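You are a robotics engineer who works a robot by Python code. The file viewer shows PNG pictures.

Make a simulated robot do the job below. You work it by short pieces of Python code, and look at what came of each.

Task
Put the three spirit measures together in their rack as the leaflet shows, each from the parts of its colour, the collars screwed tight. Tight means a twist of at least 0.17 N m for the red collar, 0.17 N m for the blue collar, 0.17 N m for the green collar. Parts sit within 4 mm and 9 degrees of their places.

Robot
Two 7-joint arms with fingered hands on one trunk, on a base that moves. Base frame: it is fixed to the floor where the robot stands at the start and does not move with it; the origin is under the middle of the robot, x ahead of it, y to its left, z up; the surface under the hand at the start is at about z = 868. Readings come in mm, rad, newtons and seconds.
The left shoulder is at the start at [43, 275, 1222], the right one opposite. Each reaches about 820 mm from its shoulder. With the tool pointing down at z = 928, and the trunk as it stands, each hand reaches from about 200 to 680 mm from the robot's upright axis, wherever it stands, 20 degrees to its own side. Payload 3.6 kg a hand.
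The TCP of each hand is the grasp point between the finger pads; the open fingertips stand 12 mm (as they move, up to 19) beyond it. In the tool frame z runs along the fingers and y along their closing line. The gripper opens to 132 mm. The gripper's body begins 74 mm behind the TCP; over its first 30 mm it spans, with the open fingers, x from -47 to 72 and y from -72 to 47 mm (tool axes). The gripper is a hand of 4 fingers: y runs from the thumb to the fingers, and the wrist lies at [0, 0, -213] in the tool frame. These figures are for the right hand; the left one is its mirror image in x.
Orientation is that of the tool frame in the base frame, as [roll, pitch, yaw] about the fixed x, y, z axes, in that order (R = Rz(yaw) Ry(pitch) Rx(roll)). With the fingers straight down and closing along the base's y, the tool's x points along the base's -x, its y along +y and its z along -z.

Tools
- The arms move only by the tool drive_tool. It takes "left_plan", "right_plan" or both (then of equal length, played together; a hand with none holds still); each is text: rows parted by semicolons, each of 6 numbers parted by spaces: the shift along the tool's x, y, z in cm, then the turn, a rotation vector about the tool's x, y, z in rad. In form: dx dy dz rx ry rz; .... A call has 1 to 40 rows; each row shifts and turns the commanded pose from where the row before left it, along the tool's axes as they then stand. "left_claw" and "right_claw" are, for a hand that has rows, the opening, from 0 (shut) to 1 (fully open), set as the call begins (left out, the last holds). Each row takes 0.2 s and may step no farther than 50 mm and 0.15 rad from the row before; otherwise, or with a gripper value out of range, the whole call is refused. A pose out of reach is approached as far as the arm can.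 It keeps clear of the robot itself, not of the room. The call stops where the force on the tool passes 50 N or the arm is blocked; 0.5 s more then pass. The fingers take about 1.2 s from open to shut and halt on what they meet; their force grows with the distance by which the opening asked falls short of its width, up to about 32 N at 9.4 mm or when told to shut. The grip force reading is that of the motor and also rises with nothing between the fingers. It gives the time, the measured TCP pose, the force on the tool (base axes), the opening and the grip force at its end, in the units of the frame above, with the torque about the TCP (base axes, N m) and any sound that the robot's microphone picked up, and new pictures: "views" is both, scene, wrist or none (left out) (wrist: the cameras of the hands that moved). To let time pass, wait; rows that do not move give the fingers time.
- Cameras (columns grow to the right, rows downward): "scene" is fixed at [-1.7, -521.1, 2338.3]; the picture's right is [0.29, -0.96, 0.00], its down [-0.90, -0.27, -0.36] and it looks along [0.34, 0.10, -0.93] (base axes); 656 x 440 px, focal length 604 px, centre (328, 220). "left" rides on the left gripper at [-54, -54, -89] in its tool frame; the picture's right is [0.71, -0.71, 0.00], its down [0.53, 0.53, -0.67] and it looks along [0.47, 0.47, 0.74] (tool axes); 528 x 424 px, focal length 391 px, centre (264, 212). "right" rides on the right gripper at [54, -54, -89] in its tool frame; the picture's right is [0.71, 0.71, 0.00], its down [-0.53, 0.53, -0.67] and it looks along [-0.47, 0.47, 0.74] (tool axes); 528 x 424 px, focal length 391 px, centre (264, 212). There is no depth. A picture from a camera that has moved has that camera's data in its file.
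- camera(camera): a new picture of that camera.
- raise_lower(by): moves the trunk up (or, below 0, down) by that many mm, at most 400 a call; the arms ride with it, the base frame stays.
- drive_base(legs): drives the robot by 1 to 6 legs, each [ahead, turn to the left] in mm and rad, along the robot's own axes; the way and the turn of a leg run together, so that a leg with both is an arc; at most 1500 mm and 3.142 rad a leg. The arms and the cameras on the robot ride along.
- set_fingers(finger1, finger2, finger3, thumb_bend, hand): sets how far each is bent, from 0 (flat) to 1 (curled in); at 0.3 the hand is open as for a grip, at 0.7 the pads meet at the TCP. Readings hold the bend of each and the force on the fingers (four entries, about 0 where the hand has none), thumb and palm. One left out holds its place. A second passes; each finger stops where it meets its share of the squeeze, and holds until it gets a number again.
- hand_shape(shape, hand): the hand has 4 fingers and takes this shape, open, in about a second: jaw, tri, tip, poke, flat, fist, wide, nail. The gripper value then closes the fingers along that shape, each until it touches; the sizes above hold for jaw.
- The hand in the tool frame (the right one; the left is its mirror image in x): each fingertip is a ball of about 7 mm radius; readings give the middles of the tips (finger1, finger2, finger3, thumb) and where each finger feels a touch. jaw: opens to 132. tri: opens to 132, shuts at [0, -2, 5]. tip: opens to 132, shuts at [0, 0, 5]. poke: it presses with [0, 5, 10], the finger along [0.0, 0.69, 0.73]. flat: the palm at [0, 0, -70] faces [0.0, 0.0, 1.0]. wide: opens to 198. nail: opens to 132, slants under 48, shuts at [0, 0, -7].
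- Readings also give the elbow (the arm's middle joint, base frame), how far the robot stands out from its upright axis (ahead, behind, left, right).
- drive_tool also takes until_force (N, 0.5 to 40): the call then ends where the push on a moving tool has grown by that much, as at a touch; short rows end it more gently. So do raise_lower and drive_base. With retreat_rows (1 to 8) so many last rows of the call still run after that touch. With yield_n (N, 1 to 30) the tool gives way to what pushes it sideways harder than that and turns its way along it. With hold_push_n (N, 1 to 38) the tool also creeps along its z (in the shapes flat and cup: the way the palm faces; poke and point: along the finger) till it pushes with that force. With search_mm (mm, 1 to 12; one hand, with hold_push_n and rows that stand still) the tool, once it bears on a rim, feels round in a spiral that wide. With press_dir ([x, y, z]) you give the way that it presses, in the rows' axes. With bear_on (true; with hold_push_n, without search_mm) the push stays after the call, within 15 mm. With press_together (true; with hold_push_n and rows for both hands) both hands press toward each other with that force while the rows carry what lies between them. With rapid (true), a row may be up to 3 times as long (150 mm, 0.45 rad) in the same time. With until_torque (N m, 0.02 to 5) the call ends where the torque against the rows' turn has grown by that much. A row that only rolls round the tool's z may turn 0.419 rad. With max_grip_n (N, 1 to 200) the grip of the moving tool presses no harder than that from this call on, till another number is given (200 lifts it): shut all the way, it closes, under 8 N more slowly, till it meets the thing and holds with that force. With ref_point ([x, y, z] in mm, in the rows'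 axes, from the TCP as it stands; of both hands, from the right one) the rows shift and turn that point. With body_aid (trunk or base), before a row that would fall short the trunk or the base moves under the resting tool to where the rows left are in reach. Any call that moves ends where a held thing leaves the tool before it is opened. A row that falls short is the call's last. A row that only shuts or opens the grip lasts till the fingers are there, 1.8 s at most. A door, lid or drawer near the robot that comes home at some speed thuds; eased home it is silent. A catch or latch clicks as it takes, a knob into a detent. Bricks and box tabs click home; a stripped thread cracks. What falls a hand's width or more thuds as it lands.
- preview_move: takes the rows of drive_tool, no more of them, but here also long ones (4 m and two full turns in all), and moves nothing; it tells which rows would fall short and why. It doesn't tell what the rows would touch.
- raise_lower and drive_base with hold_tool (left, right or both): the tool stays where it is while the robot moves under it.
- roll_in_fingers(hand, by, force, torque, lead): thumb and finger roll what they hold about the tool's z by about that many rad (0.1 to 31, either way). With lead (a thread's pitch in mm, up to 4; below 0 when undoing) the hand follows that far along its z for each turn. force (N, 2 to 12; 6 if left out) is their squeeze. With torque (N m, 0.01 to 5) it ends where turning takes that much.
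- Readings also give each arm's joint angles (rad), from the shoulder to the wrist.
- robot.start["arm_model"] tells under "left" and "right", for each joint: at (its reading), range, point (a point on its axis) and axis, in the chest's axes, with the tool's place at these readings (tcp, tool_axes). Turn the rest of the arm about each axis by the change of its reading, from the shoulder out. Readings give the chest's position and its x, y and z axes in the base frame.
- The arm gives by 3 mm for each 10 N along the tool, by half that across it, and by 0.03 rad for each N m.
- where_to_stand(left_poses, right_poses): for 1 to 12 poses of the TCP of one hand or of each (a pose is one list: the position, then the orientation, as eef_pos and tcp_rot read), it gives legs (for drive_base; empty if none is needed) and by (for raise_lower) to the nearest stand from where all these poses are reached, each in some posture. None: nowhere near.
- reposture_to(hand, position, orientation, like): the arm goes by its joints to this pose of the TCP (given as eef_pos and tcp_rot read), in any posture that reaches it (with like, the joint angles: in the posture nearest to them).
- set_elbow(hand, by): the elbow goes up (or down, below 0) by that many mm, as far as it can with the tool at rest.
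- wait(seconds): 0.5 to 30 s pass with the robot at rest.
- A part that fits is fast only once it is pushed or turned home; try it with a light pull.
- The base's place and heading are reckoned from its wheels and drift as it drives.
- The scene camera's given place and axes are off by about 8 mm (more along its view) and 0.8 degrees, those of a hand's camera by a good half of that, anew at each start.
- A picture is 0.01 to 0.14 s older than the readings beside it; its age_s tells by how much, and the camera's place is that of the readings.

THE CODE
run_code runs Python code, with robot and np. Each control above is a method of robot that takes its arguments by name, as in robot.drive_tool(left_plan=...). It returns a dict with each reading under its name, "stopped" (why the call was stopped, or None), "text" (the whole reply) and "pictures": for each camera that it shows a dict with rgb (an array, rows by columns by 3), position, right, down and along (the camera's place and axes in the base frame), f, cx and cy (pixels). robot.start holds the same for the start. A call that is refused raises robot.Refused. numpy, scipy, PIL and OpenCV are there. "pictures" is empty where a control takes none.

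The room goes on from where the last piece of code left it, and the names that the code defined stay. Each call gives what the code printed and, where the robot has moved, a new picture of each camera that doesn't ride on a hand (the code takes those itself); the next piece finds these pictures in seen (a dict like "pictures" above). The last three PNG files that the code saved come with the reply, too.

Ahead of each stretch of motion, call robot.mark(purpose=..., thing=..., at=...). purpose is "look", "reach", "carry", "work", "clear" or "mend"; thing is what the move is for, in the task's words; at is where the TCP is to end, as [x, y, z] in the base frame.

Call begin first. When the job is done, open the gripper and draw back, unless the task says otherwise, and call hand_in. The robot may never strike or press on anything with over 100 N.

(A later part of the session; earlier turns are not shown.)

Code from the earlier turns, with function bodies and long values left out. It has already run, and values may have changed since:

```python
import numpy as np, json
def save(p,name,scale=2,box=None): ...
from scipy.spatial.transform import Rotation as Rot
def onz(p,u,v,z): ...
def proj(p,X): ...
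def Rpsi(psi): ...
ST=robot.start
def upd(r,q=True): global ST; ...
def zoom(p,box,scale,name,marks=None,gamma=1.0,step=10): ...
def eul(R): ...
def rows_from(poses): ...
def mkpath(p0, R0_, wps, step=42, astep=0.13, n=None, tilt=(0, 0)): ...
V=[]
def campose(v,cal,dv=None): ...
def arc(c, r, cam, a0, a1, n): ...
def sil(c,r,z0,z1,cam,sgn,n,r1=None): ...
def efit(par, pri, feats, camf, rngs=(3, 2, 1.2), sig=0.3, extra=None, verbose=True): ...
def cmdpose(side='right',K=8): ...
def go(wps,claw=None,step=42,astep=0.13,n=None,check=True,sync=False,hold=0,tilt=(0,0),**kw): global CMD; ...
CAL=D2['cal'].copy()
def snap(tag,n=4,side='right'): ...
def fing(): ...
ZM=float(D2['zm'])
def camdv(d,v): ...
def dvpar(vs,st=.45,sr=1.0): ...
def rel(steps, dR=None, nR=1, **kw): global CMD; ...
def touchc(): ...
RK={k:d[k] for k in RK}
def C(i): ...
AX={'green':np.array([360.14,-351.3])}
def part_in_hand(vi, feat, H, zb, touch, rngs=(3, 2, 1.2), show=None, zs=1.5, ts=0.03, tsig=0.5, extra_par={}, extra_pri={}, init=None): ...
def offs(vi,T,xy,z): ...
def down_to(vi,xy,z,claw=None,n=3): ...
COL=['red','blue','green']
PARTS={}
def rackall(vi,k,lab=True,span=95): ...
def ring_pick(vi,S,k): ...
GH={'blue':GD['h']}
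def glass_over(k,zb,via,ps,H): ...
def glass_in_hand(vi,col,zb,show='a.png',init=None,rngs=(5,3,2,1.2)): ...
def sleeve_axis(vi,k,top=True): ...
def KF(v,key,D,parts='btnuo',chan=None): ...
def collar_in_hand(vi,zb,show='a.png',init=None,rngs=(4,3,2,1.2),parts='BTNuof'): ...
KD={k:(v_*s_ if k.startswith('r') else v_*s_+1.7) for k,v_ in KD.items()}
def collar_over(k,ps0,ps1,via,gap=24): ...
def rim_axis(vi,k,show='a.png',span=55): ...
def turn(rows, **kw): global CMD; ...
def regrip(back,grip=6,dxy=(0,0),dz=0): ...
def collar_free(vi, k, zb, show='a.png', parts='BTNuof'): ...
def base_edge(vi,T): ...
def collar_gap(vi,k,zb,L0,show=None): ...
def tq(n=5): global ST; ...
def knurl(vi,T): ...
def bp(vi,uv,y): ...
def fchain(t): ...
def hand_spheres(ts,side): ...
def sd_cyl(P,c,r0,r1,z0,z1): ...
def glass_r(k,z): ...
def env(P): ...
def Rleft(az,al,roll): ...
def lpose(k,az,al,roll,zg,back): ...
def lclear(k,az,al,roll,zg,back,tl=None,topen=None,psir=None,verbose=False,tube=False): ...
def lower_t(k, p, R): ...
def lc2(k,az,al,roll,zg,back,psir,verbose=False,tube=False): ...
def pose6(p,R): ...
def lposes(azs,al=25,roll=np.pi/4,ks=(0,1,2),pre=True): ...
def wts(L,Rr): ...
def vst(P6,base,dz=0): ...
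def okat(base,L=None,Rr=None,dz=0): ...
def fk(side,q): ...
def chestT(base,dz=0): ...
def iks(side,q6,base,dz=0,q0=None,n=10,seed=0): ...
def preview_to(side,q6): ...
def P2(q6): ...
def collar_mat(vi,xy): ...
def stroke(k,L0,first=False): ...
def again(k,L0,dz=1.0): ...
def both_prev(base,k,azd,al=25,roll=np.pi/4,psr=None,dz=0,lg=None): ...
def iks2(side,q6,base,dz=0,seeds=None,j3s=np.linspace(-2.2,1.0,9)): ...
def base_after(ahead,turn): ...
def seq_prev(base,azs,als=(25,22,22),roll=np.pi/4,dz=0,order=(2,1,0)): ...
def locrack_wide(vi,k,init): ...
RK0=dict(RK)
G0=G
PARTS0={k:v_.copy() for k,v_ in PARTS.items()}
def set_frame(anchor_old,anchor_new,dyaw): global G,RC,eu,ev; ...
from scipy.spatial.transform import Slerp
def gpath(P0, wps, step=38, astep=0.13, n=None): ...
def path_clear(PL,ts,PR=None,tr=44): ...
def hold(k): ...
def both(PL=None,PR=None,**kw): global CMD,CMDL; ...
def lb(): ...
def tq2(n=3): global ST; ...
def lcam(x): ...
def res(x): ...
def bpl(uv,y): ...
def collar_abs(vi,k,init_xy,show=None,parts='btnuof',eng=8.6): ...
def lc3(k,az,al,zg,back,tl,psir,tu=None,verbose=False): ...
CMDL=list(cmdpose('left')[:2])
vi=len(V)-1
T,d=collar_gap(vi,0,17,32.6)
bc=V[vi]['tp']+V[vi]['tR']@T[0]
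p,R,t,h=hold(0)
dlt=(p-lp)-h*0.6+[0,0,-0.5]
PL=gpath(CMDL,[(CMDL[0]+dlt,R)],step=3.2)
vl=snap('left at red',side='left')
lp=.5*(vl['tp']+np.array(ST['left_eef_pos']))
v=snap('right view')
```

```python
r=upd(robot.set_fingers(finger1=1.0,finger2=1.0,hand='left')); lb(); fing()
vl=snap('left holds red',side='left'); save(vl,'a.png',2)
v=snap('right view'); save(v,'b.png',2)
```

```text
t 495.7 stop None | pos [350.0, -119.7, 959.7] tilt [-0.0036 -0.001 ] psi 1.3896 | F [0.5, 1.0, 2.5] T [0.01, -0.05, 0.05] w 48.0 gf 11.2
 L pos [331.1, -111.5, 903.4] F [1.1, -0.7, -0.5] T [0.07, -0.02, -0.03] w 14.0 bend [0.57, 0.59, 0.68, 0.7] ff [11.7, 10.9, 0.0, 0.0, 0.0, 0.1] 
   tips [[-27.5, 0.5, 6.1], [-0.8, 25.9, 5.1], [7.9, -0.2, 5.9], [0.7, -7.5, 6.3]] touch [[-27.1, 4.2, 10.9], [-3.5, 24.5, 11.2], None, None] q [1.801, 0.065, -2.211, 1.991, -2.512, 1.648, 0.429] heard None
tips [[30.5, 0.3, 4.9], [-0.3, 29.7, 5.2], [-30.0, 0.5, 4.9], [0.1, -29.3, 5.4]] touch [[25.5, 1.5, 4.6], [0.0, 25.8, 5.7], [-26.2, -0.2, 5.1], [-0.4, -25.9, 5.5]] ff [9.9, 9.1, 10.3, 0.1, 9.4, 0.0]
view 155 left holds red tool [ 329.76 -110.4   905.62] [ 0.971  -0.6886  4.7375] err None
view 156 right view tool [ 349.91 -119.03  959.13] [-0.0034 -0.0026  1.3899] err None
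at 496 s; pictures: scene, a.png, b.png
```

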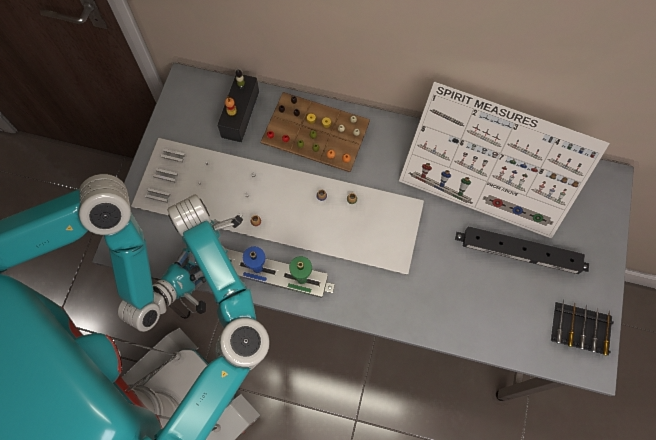

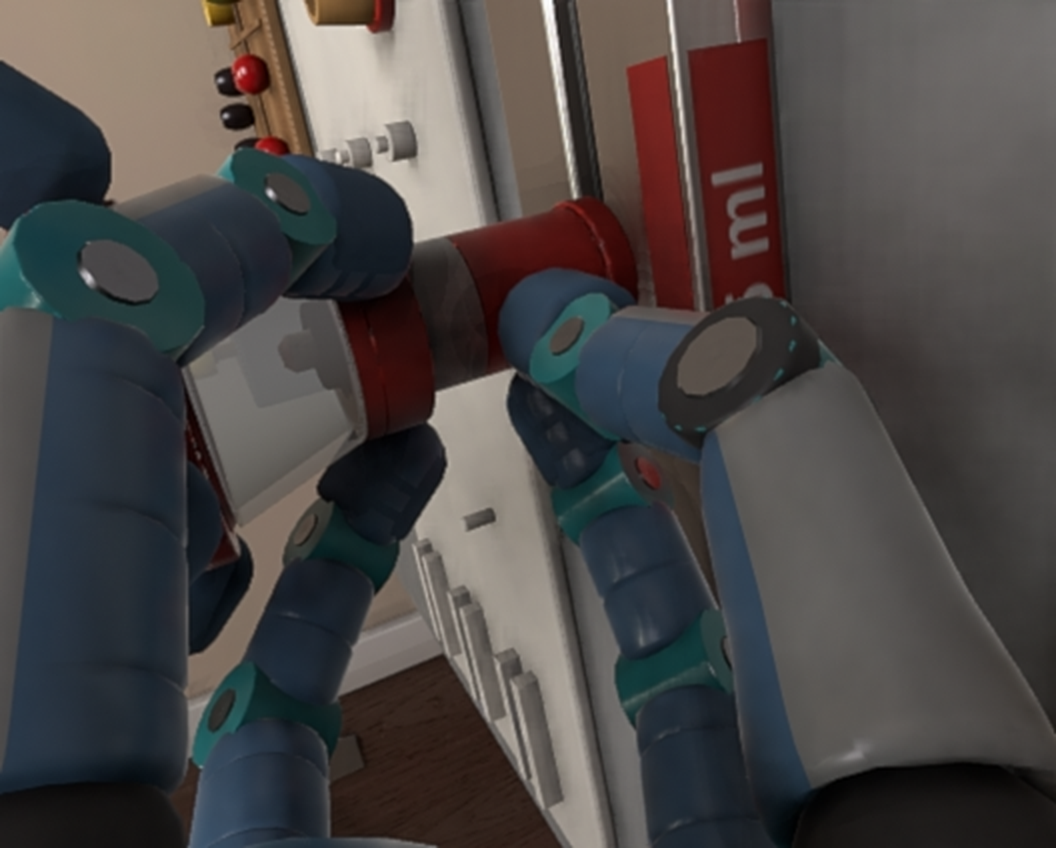

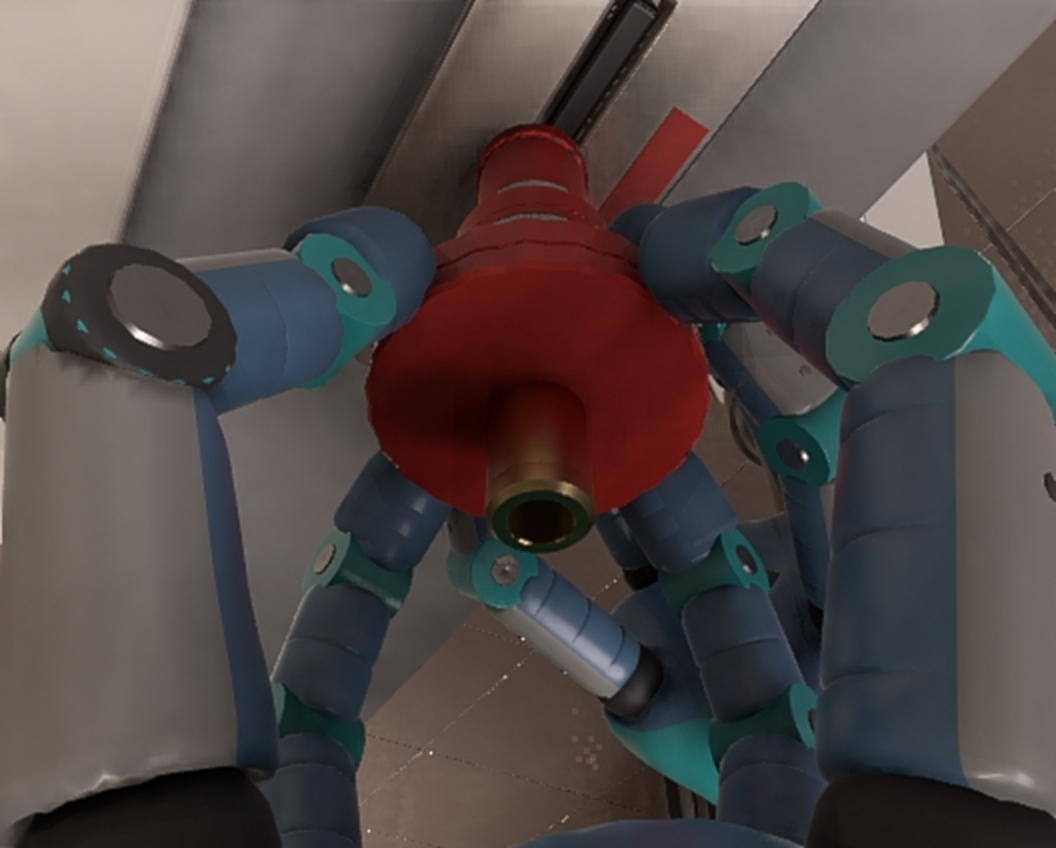

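```python
r=turn([(0,0,0,0.035)]*16,until_torque=0.24); fing(); lb()
tq2(2)
vl=snap('left holds red',side='left'); save(vl,'a.png',2)
v=snap('red tight'); save(v,'b.png',2)
```

```text
t 501.0 stop None | pos [349.9, -120.1, 959.8] tilt [ 0.0006 -0.008 ] psi 0.8316 | F [0.2, 0.6, -0.3] T [0.02, -0.06, 0.26] w 49.2 gf 11.6
j7 1.543 [1.571, -4.538]
tips [[30.5, 0.3, 4.9], [-0.5, 29.9, 3.8], [-30.0, 0.5, 4.9], [-0.4, -29.8, 3.8]] touch [[25.7, 1.3, 5.4], [0.1, 25.2, 4.2], [-26.0, -1.1, 4.5], [-0.5, -25.8, 4.0]] ff [9.8, 9.1, 11.0, 0.0, 9.4, 0.0]
 L pos [328.6, -110.9, 903.6] F [-2.4, -1.9, 1.1] T [-0.04, -0.05, -0.25] w 12.2 bend [0.59, 0.58, 0.68, 0.7] ff [15.1, 11.7, 0.0, 0.0, 0.0, 0.0] 
   tips [[-25.4, 0.2, 3.7], [0.1, 26.5, 6.0], [7.9, -0.2, 5.9], [0.7, -7.5, 6.3]] touch [[-25.3, 4.9, 11.4], [-3.7, 26.1, 11.9], None, None] q [1.803, 0.065, -2.213, 1.997, -2.517, 1.648, 0.431] heard None
right Tz [0.26 0.25] left Tz [-0.24 -0.26] mean [ 0.255 -0.25 ] [2.08, 1.14, -0.21] [-2.5, -2.25, 1.13]
view 157 left holds red tool [ 329.46 -111.84  904.08] [ 0.9679 -0.6909  4.7323] err None
view 158 red tight tool [ 348.85 -119.46  959.3 ] [ 0.0042 -0.0057  0.8337] err None
at 502 s; pictures: scene, a.png, b.png
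```

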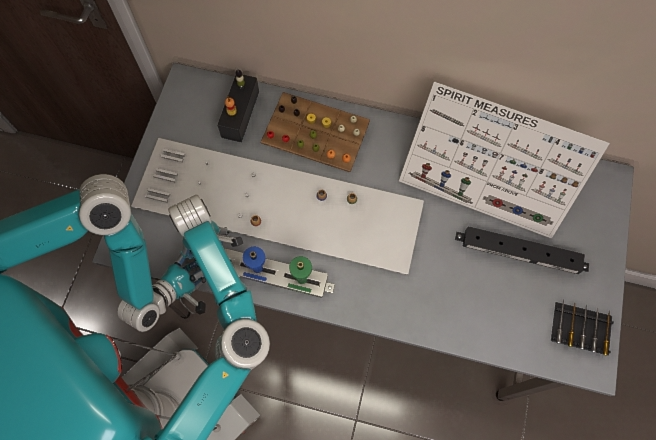

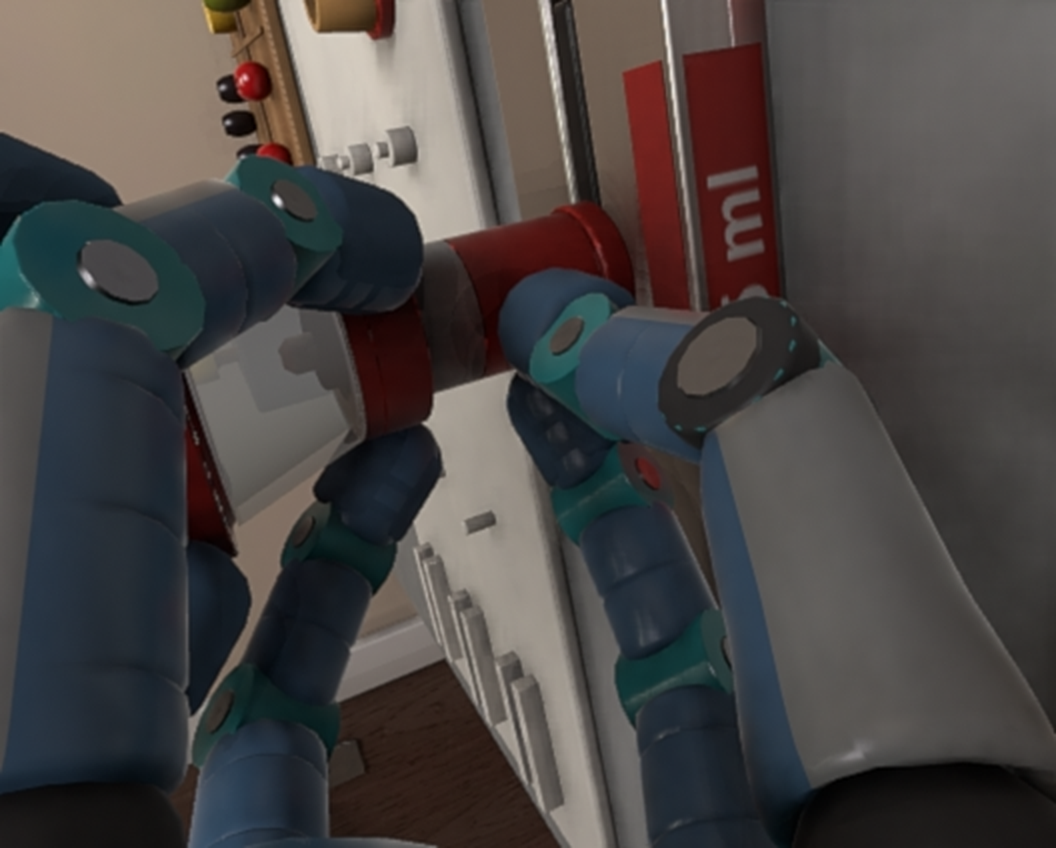

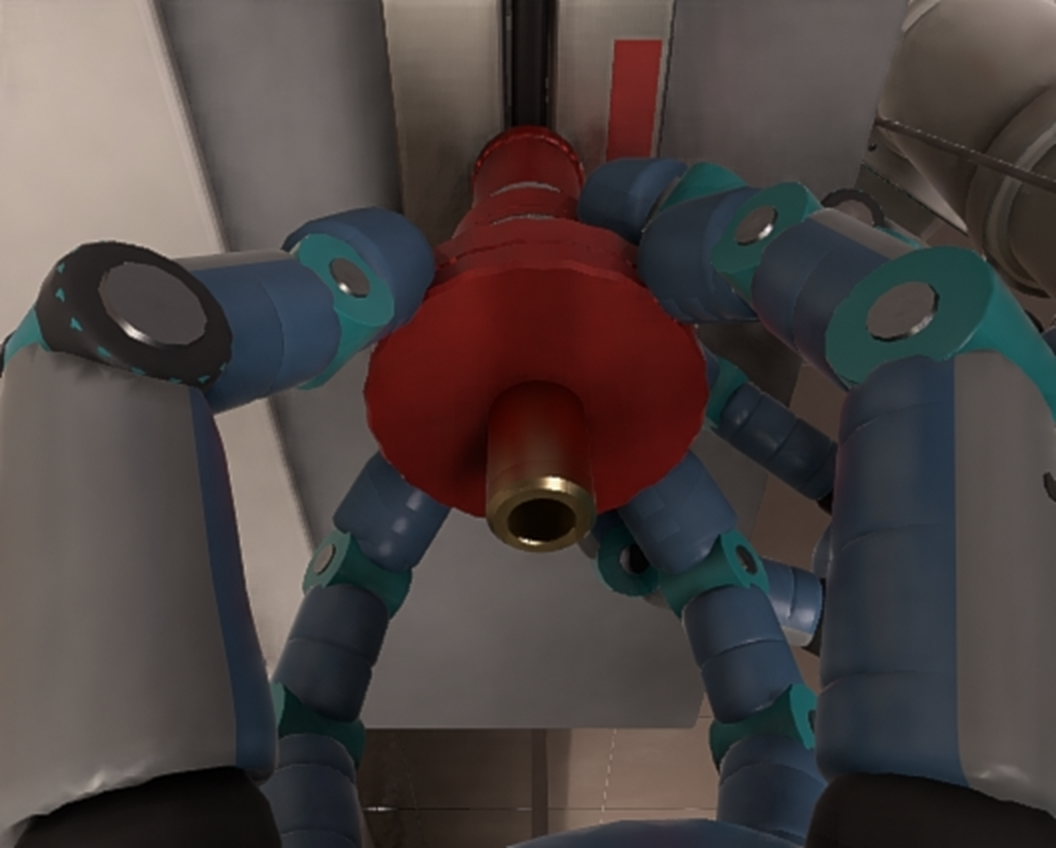

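```python
robot.mark(purpose='clear',thing='red glass and collar',at=[362,-175,1035])
r=upd(robot.set_fingers(finger1=0.53,finger2=0.53,hand='left')); lb()
CMDL=list(cmdpose('left')[:2]); CMD=list(cmdpose()[:2]); c0=CMDL[0]; x,y=CMD[0][:2]; p0=eul(CMD[1])[2]
Rpark=Rot.from_euler('xyz',[3.141,0.001,-2.93-0.70]).as_matrix(); sl=Slerp([0,1],Rot.from_matrix([CMDL[1],Rpark]))
PL0=gpath(CMDL,[(c0-h*26+[0,0,2],CMDL[1])],step=9)
PL=gpath(CMDL,[(c0-h*24+[0,0,2],CMDL[1]),(c0-h*44+[0,12,22],sl(.06).as_matrix()),(np.array([305,-25,1010.]),sl(.5).as_matrix()),(np.array([360,40,1110.]),Rpark)],step=26)
hold_=[(CMD[0].copy(),CMD[1].copy())]*3
PRr=hold_+mkpath(CMD[0],CMD[1],[(x,y,985,p0+.1),(x+2,y-8,1015,p0+.4),(362,-175,1040,p0+1.1)],step=22,astep=.14)[1:]
print(len(PL),len(PRr))
for tr in(30,37): path_clear(PL,[34,34,8,8],PRr,tr)
n=max(len(PL),len(PRr)); print(robot.preview_move(left_plan=rows_from(PL+[PL[-1]]*(n-len(PL))),right_plan=rows_from(PRr+[PRr[-1]]*(n-len(PRr))))['text'])
```

```text
t 503.3 stop None | pos [348.8, -119.3, 959.5] tilt [ 0.0026 -0.006 ] psi 0.8276 | F [1.4, 0.0, -0.4] T [-0.01, -0.04, 0.08] w 49.2 gf 10.8
 L pos [331.3, -112.1, 902.9] F [0.1, 0.2, -1.1] T [0.01, -0.01, 0.03] w 20.7 bend [0.53, 0.53, 0.68, 0.7] ff [0.1, 0.0, 0.0, 0.0, 0.0, 0.1] 
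   tips [[-35.1, -0.2, 5.6], [0.5, 34.8, 6.3], [7.9, -0.2, 5.9], [0.7, -7.5, 6.3]] touch None q [1.801, 0.066, -2.211, 1.991, -2.512, 1.648, 0.429] heard None
14 13
{'table': (12.2, 0, 'f2_1'), 'rack': (2.7, 0, 'f2_1'), 'body0': (0.3, 0, 'f3_2t'), 'collar0': (1.9, 0, 'f0_1'), 'right': (-1.0, 0, 'f0_1')}
{'table': (12.2, 0, 'f2_1'), 'rack': (2.7, 0, 'f2_1'), 'body0': (0.3, 0, 'f3_2t'), 'collar0': (1.9, 0, 'f0_1'), 'right': (-3.1, 0, 'f0_1')}
every row is in reach
left fingertips at the last pose, as now bent (base frame): [[391.0, 24.0, 1105.0], [377.0, 71.0, 1104.0], [353.0, 44.0, 1104.0], [357.0, 34.0, 1104.0]]
right fingertips at the last pose, as now bent (base frame): [[372.0, -203.0, 1035.0], [334.0, -185.0, 1036.0], [352.0, -147.0, 1035.0], [390.0, -164.0, 1036.0]]
at 503 s; pictures: scene
```

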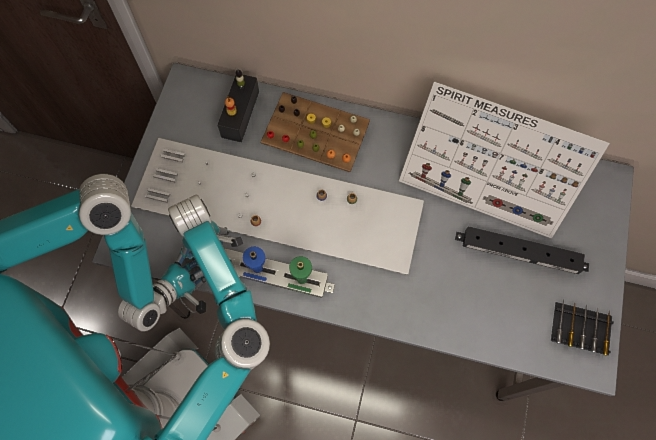

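```python
r=both(PL0,None)
c1=CMDL[0]
PL=gpath(CMDL,[(c1-h*18+[0,12,20],sl(.06).as_matrix()),(np.array([305,-25,1010.]),sl(.5).as_matrix()),(np.array([360,40,1110.]),Rpark)],step=26)
PRr=[(CMD[0].copy(),CMD[1].copy())]*2+mkpath(CMD[0],CMD[1],[(x,y,985,p0+.1),(x+2,y-8,1015,p0+.5),(362,-175,1040,p0+1.3)],step=22,astep=.14)[1:]
path_clear(PL,[35,35,8,8],PRr,40)
r=both(PL,PRr,right_claw=0.5)
v=snap('after red'); save(v,'a.png',2)
r=upd(robot.drive_base(legs=[[90,0.62]],hold_tool='right')); CMD=None; CMDL=None
print(r['stopped'],r['robot x, y, heading'],r['left_eef_pos'],r['right_joint angles'],r['right_elbow'])
v=snap('home stand'); save(v,'b.png',2)
```

```text
t 504.6 stop None | pos [348.8, -119.2, 959.5] tilt [ 0.0026 -0.006 ] psi 0.8276 | F [1.0, -0.2, -0.7] T [0.0, -0.05, 0.07] w 49.2 gf 11.2
 L pos [305.7, -100.4, 905.0] F [-0.1, -0.2, 0.0] T [-0.02, -0.04, -0.01] w 20.6 bend [0.53, 0.53, 0.68, 0.7] ff [0.0, 0.0, 0.2, 0.0, 0.1, 0.1] 
   tips [[-35.1, -0.2, 5.6], [0.5, 34.8, 6.3], [7.9, -0.2, 5.9], [0.7, -7.5, 6.3]] touch None q [1.794, 0.033, -2.185, 2.042, -2.482, 1.723, 0.464] heard None
{'table': (14.2, 0, 'f2_1'), 'rack': (11.5, 0, 'f2_1'), 'body0': (16.7, 0, 'f0_2t'), 'collar0': (14.5, 0, 'f0_2t'), 'right': (-5.3, 4, 'f0_1')}
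t 507.6 stop None | pos [362.4, -176.8, 1038.4] tilt [ 0.0026 -0.005 ] psi 2.1246 | F [-0.3, -0.5, 0.3] T [-0.01, -0.02, 0.01] w 65.5 gf 0.0
 L pos [359.4, 39.4, 1109.4] F [0.2, -0.1, 0.2] T [0.02, 0.0, -0.03] w 20.5 bend [0.53, 0.53, 0.68, 0.7] ff [0.1, 0.0, 0.0, 0.1, 0.0, 0.1] 
   tips [[-35.1, -0.2, 5.6], [0.5, 34.8, 6.3], [7.9, -0.2, 5.9], [0.7, -7.5, 6.3]] touch None q [1.943, 1.187, -1.604, 2.059, -1.141, 1.398, -0.387] heard None
view 159 after red tool [ 361.85 -176.27 1039.55] [ 0.0023 -0.0051  2.1237] err [-0.15 -1.27 -0.45]
t 513.4 stop None | pos [357.4, -178.6, 1039.7] tilt [-0.0006 -0.001 ] psi 2.1196 | F [-0.3, -0.3, -0.1] T [0.02, 0.0, 0.0] w 65.5 gf 0.0
None [10.7, -16.3, 0.123] [362.3, 272.7, 1108.9] [1.134, 0.991, -0.796, 2.327, -1.496, 1.847, 1.101] [348.6, -457.2, 1175.2]
view 160 home stand tool [ 356.6  -178.53 1039.19] [-0.0002 -0.0011  2.1191] err None
at 513 s; pictures: scene, a.png, b.png
```

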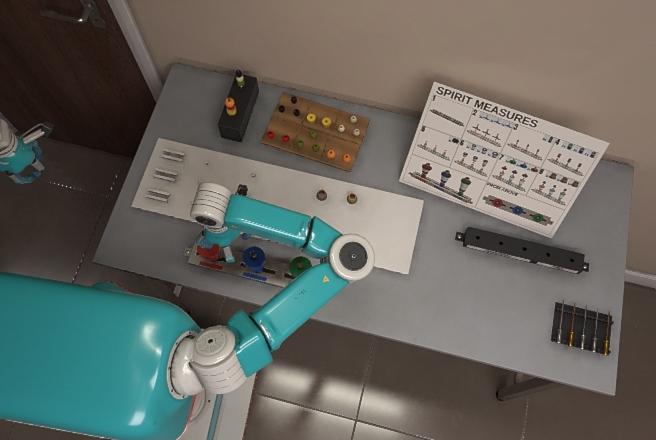

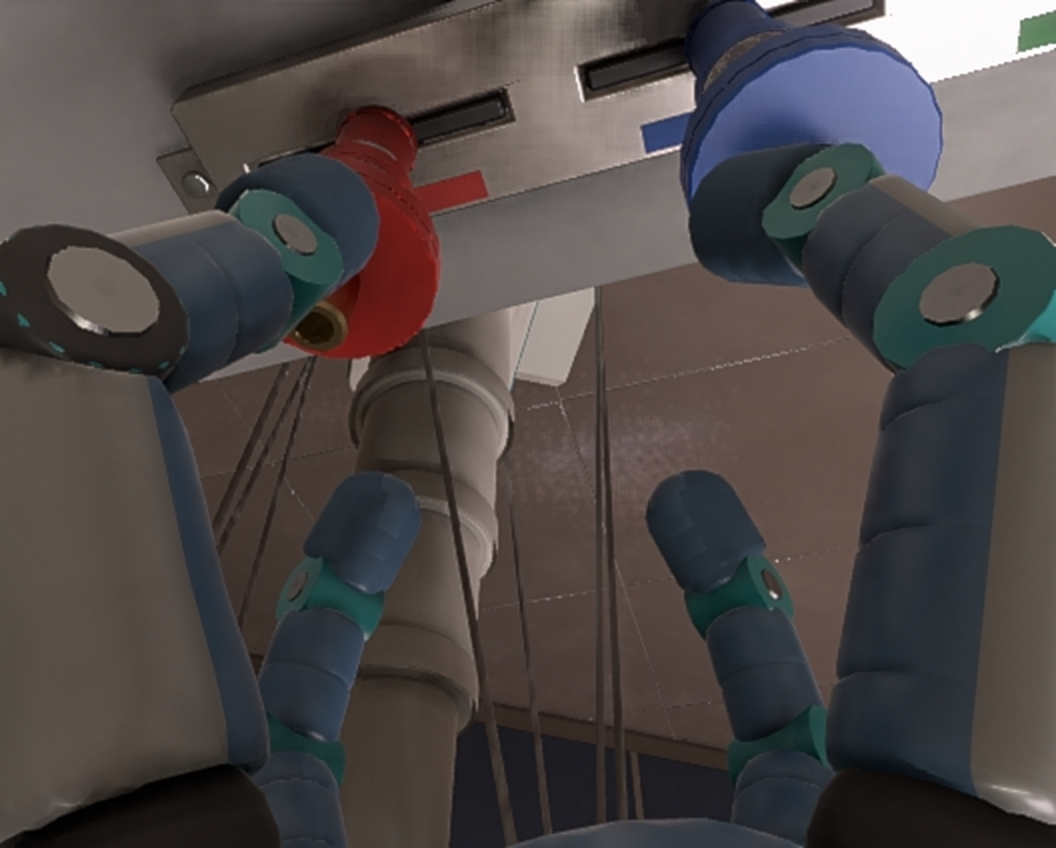

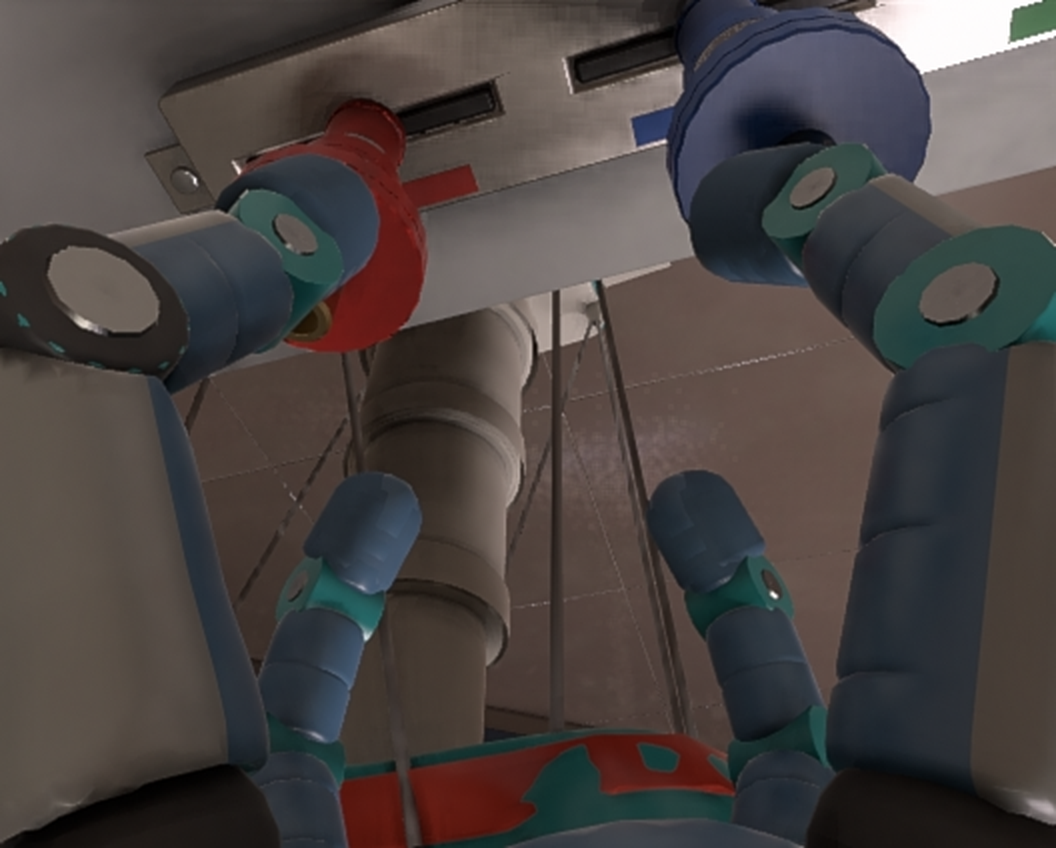

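```python
RK.update(RK0); RK['c']=np.array([350.08769398,-120.47719131]); RK['g']=0.04360617503556655
for k_ in PARTS0: PARTS[k_]=PARTS0[k_].copy()
AX['green']=np.array([360.6,-350.4]); AX['blue']=np.array([355.3,-236.0]); AX['red']=np.array([350.2,-120.0]); G=G0
best=None
for init in ([0,0],[2.5,0],[-2.5,0],[2.5,-2.5],[0,2.5],[0,-2.5],[5,0]):
    vi=160; pa,pr_=dvpar((vi,),3,8); pa['dv160']=np.r_[init,0,0,0,0.]; pr_['dv160']=(pa['dv160'].copy(),np.array([3,3,.5,1,1,10]))
    F=rackall(vi,0)
    d,info=efit(pa,pr_,[(v_,lambda d,c,fn=fn:fn(RK,c),o) for v_,fn,o in F],camdv,rngs=(5,3,2,1.2),verbose=False); rr=np.concatenate(info['r']); sc=(np.abs(rr)<.5).sum(); print(init,d['dv160'].round(2),sc,len(rr))
    if best is None or sc>best[0]: best=(sc,d,info)
zoom(V[160],(60,0,380,130),3.5,'a.png',best[2]['marks'][160],0.7);
```

```text
[0, 0] [ 1.79  0.33 -0.14 -0.13  0.09  5.11] 50 64
[2.5, 0] [ 1.8   0.33 -0.14 -0.13  0.13  5.16] 50 64
[-2.5, 0] [-0.21  0.62 -0.65 -0.24 -0.02 18.38] 24 42
[2.5, -2.5] [ 1.8   0.32 -0.14 -0.09  0.13  5.14] 50 64
[0, 2.5] [ 1.79  0.34 -0.14 -0.17  0.09  5.14] 50 64
[0, -2.5] [ 1.79  0.32 -0.14 -0.08  0.08  5.09] 50 64
[5, 0] [ 4.44  0.5   0.16 -0.02  0.18  8.06] 27 45
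at 513 s; pictures: a.png
```

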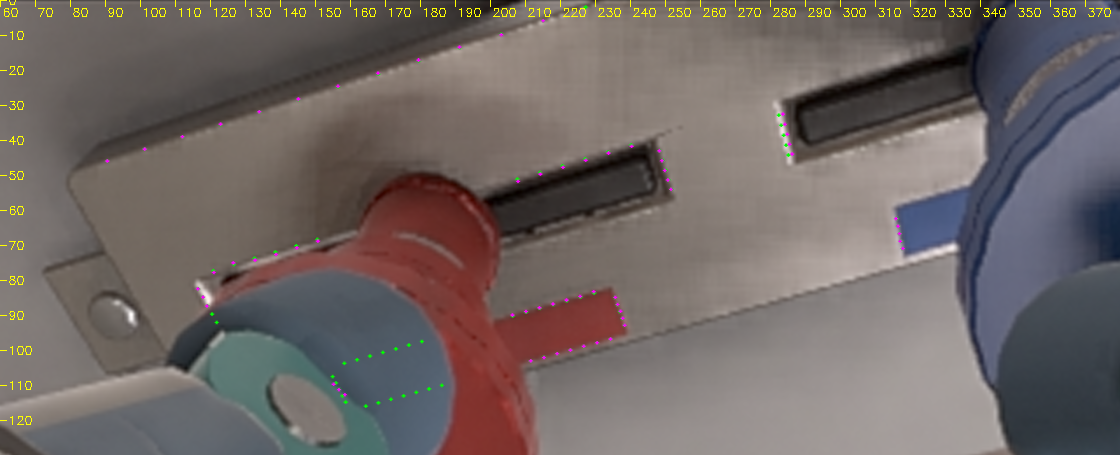

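```python
set_frame(np.array([357.,-178.]),np.array([355.9,-179.0]),-0.006); print(AX,{k:v_.round(1) for k,v_ in PARTS.items() if 'cork' in k})
PSI=3*np.pi/4+G
xy=PARTS['cork red']
robot.mark(purpose='reach',thing='red cork',at=[*xy,887])
r=go([(395,-182,1030,2.22),(452,-187,985,PSI-.03),(xy[0],xy[1],928,PSI)],claw=0.38,step=36)
v=snap('red cork hover'); vi=len(V)-1; save(v,'b.png',2)
uv=proj(C(vi),np.array([[*xy,ZM+11]]))[0]; zoom(v,(uv[0]-55,uv[1]-55,uv[0]+55,uv[1]+55),8,'a.png',None,0.7);
```

```text
{'green': array([ 358.46554141, -351.41849668]), 'red': array([ 349.44812031, -120.96024424]), 'blue': array([ 353.85203269, -236.98875606])} {'cork red': array([ 474.1, -190.3]), 'cork blue': array([ 591.5, -333.5]), 'cork green': array([ 606. , -412.8])}
t 515.0 stop None | pos [473.5, -190.7, 928.1] tilt [ 0.0026 -0.002 ] psi 2.3896 | F [-0.5, 0.3, -0.3] T [-0.01, 0.01, 0.02] w 49.9 gf 0.0
view 161 red cork hover tool [ 473.15 -190.59  927.93] [ 0.003  -0.0016  2.3908] err [-0.92 -0.26 -0.07]
at 515 s; pictures: scene, b.png, a.png
```

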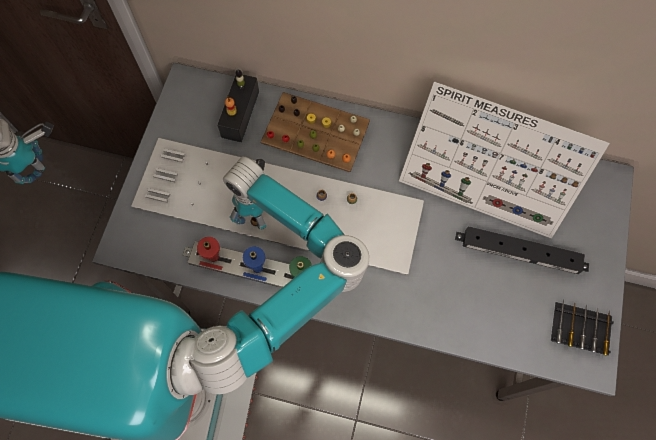

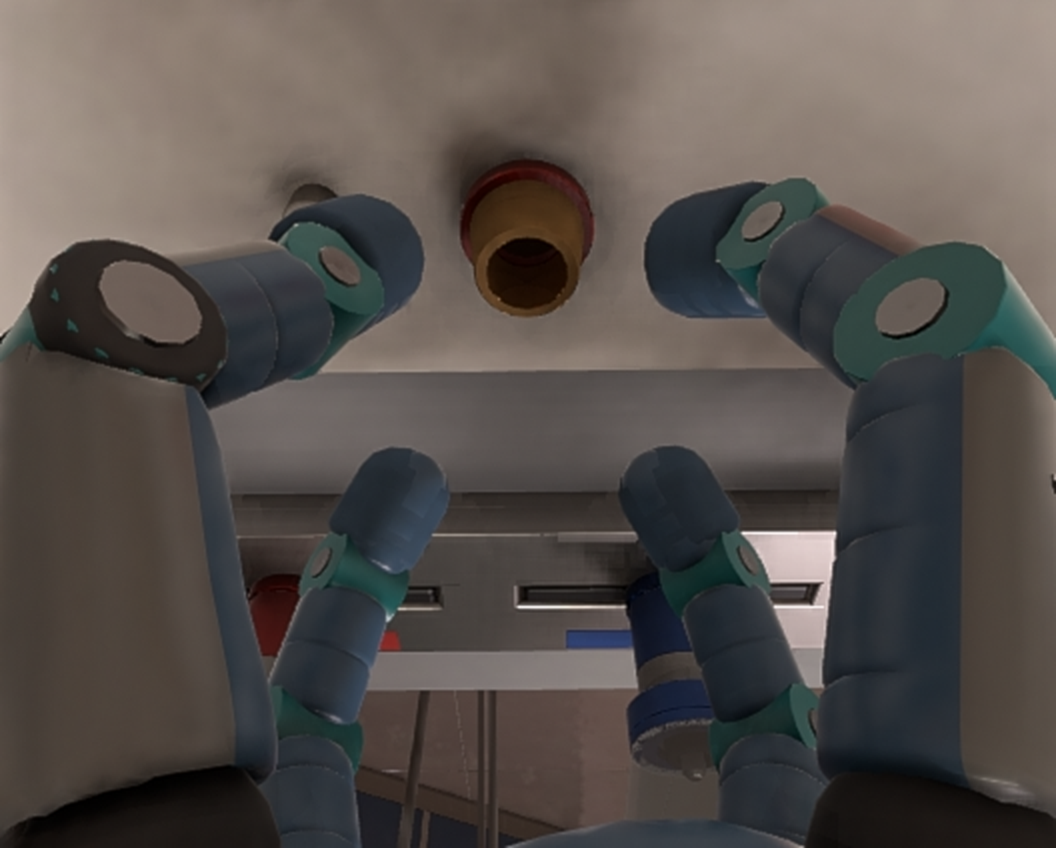

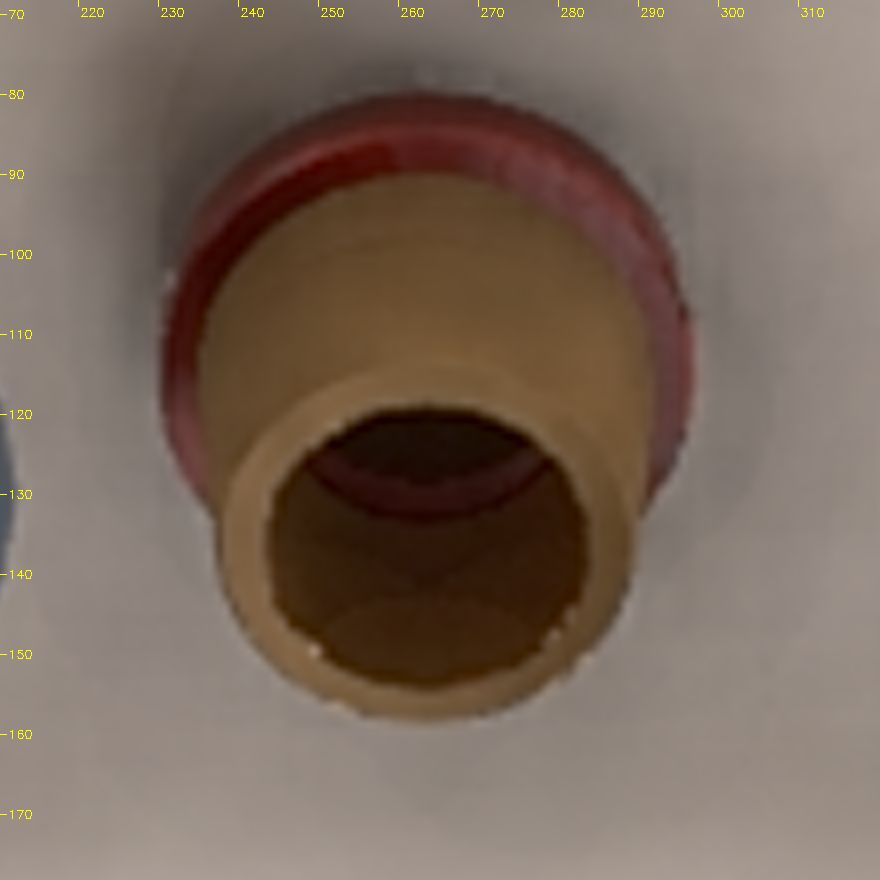

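```python
def QF(v,key,D,parts='bfcto'):
    g=lambda d,k:(d[k] if (key is not None and k in d) else D[k]); P=(lambda d,z:[0,0,z]) if key is None else (lambda d,z:[*d[key],ZM+z]); F=[]
    if 'b' in parts: F.append((v,lambda d,c:arc(P(d,.6),g(d,'rf'),c,120,240,15),{}))
    if 'B' in parts: F.append((v,lambda d,c:arc(P(d,.6),g(d,'rf'),c,155,205,9),{}))
    if 'f' in parts: F+=[(v,lambda d,c,a=a:arc(P(d,g(d,'hf')-.6),g(d,'rf'),c,a*60,a*95,6),{}) for a in(1,-1)]
    if 'c' in parts: F.append((v,lambda d,c:arc(P(d,g(d,'hf')),g(d,'r0'),c,110,250,15),dict(chan=[0,1,-.3])))
    if 'C' in parts: F.append((v,lambda d,c:arc(P(d,g(d,'hf')),g(d,'r0'),c,155,205,9),dict(chan=[0,1,-.3])))
    if 't' in parts: F.append((v,lambda d,c:arc(P(d,g(d,'h')-.4),g(d,'r1'),c,-85,85,15),{}))
    if 'o' in parts: F.append((v,lambda d,c:arc(P(d,g(d,'h')),g(d,'ri'),c,-170,170,22),{}))
    return F
QD=dict(rf=13.7,hf=4.,r0=11.7,r1=9.8,h=22.,ri=7.5)
vi=161; par=dict(c=PARTS['cork red'].copy(),**QD); pri={k:(v_,3) for k,v_ in par.items()}
d,info=efit(par,pri,QF(vi,'c',QD),lambda d,v:C(v),rngs=(5,3,2,1.2)); print({k:np.round(x,2) for k,x in d.items()},{k:np.round(x,2) for k,x in info['sd'].items()})
zoom(V[vi],(220,70,310,168),8,'a.png',info['marks'][vi],0.7);
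pg=onz(C(vi),157,103,ZM)[:2]; print('peg',pg-d['c'])
S,Rr,Lb=hand_spheres([30]*4,'right'); W=S@Rpsi(PSI).T+np.r_[d['c'],885]; print((sd_cyl(W,pg,5.5,5.5,867,884)-Rr).min())
```

```text
n 79 med|r| 0.09 rms 0.269 cost 16.9
{'c': array([ 473.85, -189.64]), 'rf': np.float64(13.83), 'hf': np.float64(5.75), 'r0': np.float64(11.76), 'r1': np.float64(10.07), 'h': np.float64(21.41), 'ri': np.float64(7.77)} {'c': array([0.09, 0.02]), 'rf': np.float64(0.07), 'hf': np.float64(0.35), 'r0': np.float64(0.07), 'r1': np.float64(0.05), 'h': np.float64(0.17), 'ri': np.float64(0.03)}
peg [ 2.16163544 44.43844511]
14.795559045974786
at 515 s; pictures: a.png
```

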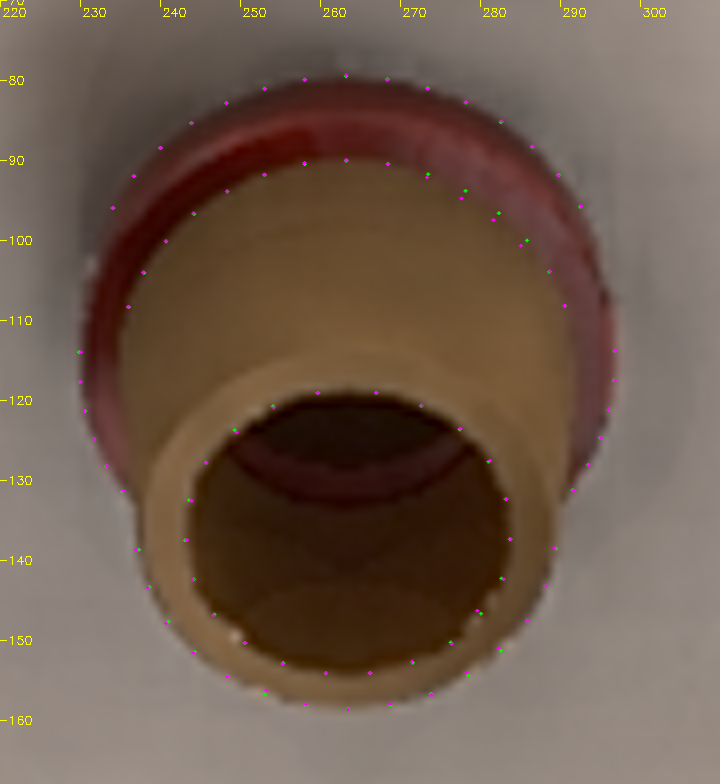

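```python
QD={k:float(d[k]) for k in QD}; cxy=d['c'].copy()
def cork_in_hand(vi,zb,show='a.png',parts='BCto'):
    tc_=touchc(); tc_[2]+=2.8
    return part_in_hand(vi,QF(0,None,QD,parts),QD['h'],zb,tc_,show=show,init=[0,.3,zb,0,0],rngs=(5,3,2,1.2),tsig=1.0,zs=0.8)
def cork_pick(vi,xy):
    r=down_to(vi,np.array(xy)-[.5,0],885.8,claw=0.28)
    r=rel([(0,0,0)],claw=0,max_grip_n=11); fing()
    v=snap('cork grip'); vi=len(V)-1; save(v,'b.png',2)
    return cork_in_hand(vi,V[vi]['tp'][2]-ZM)
T=cork_pick(161,cxy)
```

```text
t 516.0 stop None | pos [473.2, -190.1, 886.2] tilt [ 0.0026 -0.002 ] psi 2.3876 | F [0.2, -0.2, 0.8] T [0.01, -0.01, -0.02] w 38.1 gf 0.0
t 518.1 stop None | pos [472.8, -188.3, 886.5] tilt [ 0.0026 -0.002 ] psi 2.3876 | F [0.4, -0.2, -0.5] T [0.0, 0.03, 0.0] w 17.5 gf 10.9
  > right_mean force: [-0.1, 0.1, -0.15]
tips [[15.1, -0.2, 5.7], [0.0, 15.2, 4.6], [-15.6, -0.6, 4.9], [0.1, -14.2, 4.7]] touch [[11.0, -0.1, 5.0], [-0.3, 10.6, 5.5], [-10.9, 0.3, 4.3], [-0.2, -10.8, 5.3]] ff [9.3, 9.5, 9.4, 0.1, 9.4, 0.1]
view 162 cork grip tool [ 472.91 -188.46  886.86] [ 0.0018 -0.0025  2.3891] err [-0.97  1.45  0.36]
n 52 med|r| 0.138 rms 0.253 cost 13.8
bottom [ 0.01  1.16 21.07] [0.12 0.11 0.12] tilt [ 0.003  -0.0057] [0.0052 0.0053] top [ 0.13  1.09 -0.34] touch [ 0.05 -0.1   7.82] {}
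at 518 s; pictures: scene, b.png, a.png
```

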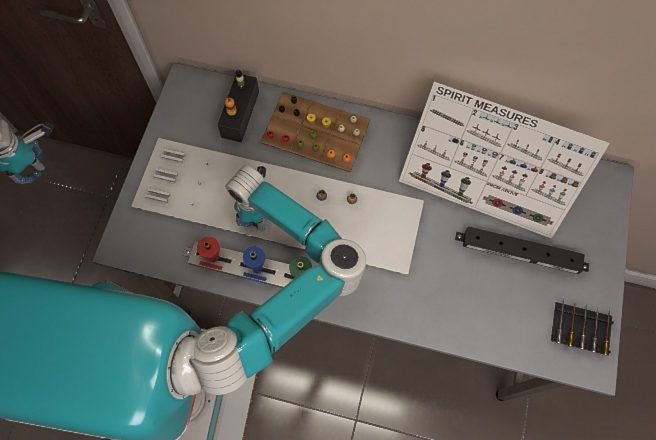

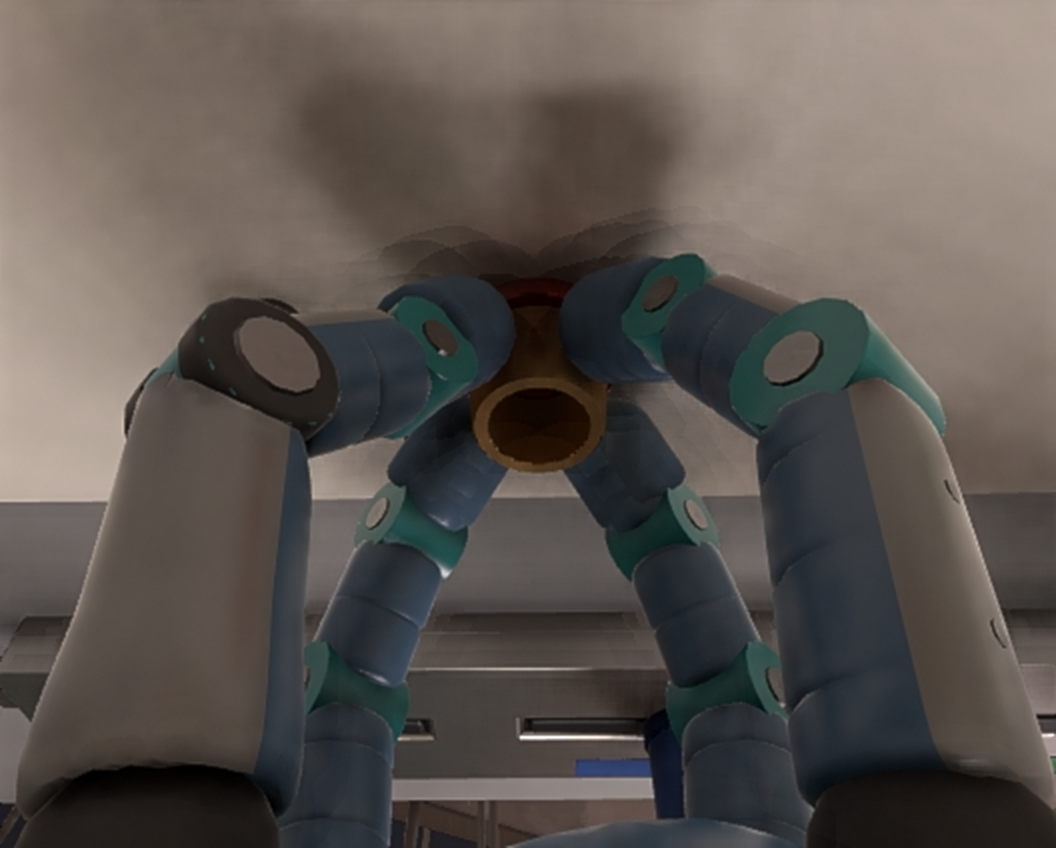

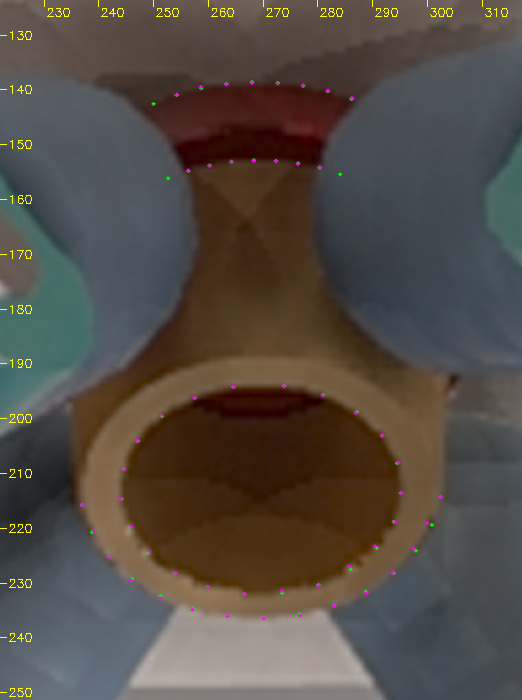

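```python
def tube_top(k): return 909.8+GH[COL[k]]-8.6+KD['ht']
def cork_over(k,via,zb=21.,gap=16):
    s1=AX[COL[k]]; zt=tube_top(k)+gap+zb; robot.mark(purpose='carry',thing=COL[k]+' cork',at=[*s1,tube_top(k)]); x,y=CMD[0][:2]
    go([(x,y,912,PSI)]+[(a,b,z,PSI) for a,b,z in via]+[(s1[0]+14,s1[1]+(y-s1[1])*.05,zt+6,PSI),(s1[0]+.3,s1[1],zt,PSI)],step=36); fing(); print(ST['right_joint angles'])
    v=snap('cork over'); save(v,'b.png',2); return len(V)-1
def collar_under(vi,k,show='a.png',init=None,zs=.5):
    cam=campose(V[vi],CAL); z0=909.8+GH[COL[k]]-8.6; best=None
    F0=[(lambda d,c:arc([*d['c'],d['z']+KD['hb']],KD['rb'],c,128,232,27),{}),(lambda d,c:arc([*d['c'],d['z']+KD['hn']],KD['r'],c,125,235,27),{}),(lambda d,c:arc([*d['c'],d['z']+KD['hf']],KD['ro'],c,130,230,9),{})]
    F0+=[(lambda d,c,a=a:sil(d['c'],KD['ro'],d['z']+KD['hf']+1,d['z']+KD['hf']+9,c,a,6),{}) for a in(1,-1)]
    for dx,dy in((0,0),(1.5,0),(-1.5,0)):
        c0=np.array(AX[COL[k]] if init is None else init)+[dx,dy]
        d,info=efit(dict(c=c0,z=z0),dict(c=(c0,4),z=(z0,zs)),[(0,f,o) for f,o in F0],lambda d,v:cam,rngs=(4,3,2,1.2),verbose=False)
        rr=np.concatenate(info['r']); sc=(np.abs(rr)<.6).sum()
        if best is None or sc>best[0]: best=(sc,d,info)
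    sc,d,info=best; print('collar',d['c'].round(2),'dz',round(d['z']-z0,2),'inliers',sc,[len(x) for x in info['r']])
    if show: zoom(V[vi],(185,20,345,170),5.5,show,info['marks'][0],0.6)
    return d['c']
vi=cork_over(0,[(450,-175,985)])
T=cork_in_hand(vi,21,show=None); c=collar_under(vi,0); dp,ax=offs(vi,T,c,tube_top(0)); print(dp)
```

```text
t 520.1 stop None | pos [350.5, -121.3, 1014.4] tilt [0.0006 0.    ] psi 2.3896 | F [0.3, -0.2, -0.6] T [-0.03, 0.01, 0.0] w 17.5 gf 11.0
tips [[15.1, -0.2, 5.7], [0.0, 15.2, 4.6], [-15.6, -0.6, 4.9], [0.1, -14.2, 4.7]] touch [[11.2, -0.1, 5.7], [-0.2, 11.0, 5.2], [-11.4, -0.6, 5.1], [-0.1, -10.8, 5.1]] ff [9.1, 9.3, 9.2, 0.0, 9.2, 0.0]
[1.306, 0.862, -1.059, 2.265, -1.553, 1.698, 0.951]
view 163 cork over tool [ 350.14 -121.4  1014.98] [ 0.0016 -0.0011  2.3903] err [ 0.39 -0.44 -0.66]
n 52 med|r| 0.144 rms 0.244 cost 12.6
bottom [ 0.06  0.99 20.99] [0.11 0.11 0.12] tilt [-0.0003 -0.0035] [0.0049 0.0051] top [ 0.13  0.99 -0.42] touch [-0.1   0.1   8.07] {}
collar [ 348.69 -121.04] dz 0.43 inliers 64 [27, 26, 4, 6, 6]
part bottom [ 349.47 -122.17  993.99] axis [ 0.0042 -0.0022  1.    ] target [ 348.69 -121.04]
[ -0.78107833   1.13460436 -15.35667391]
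at 520 s; pictures: scene, b.png, a.png
```

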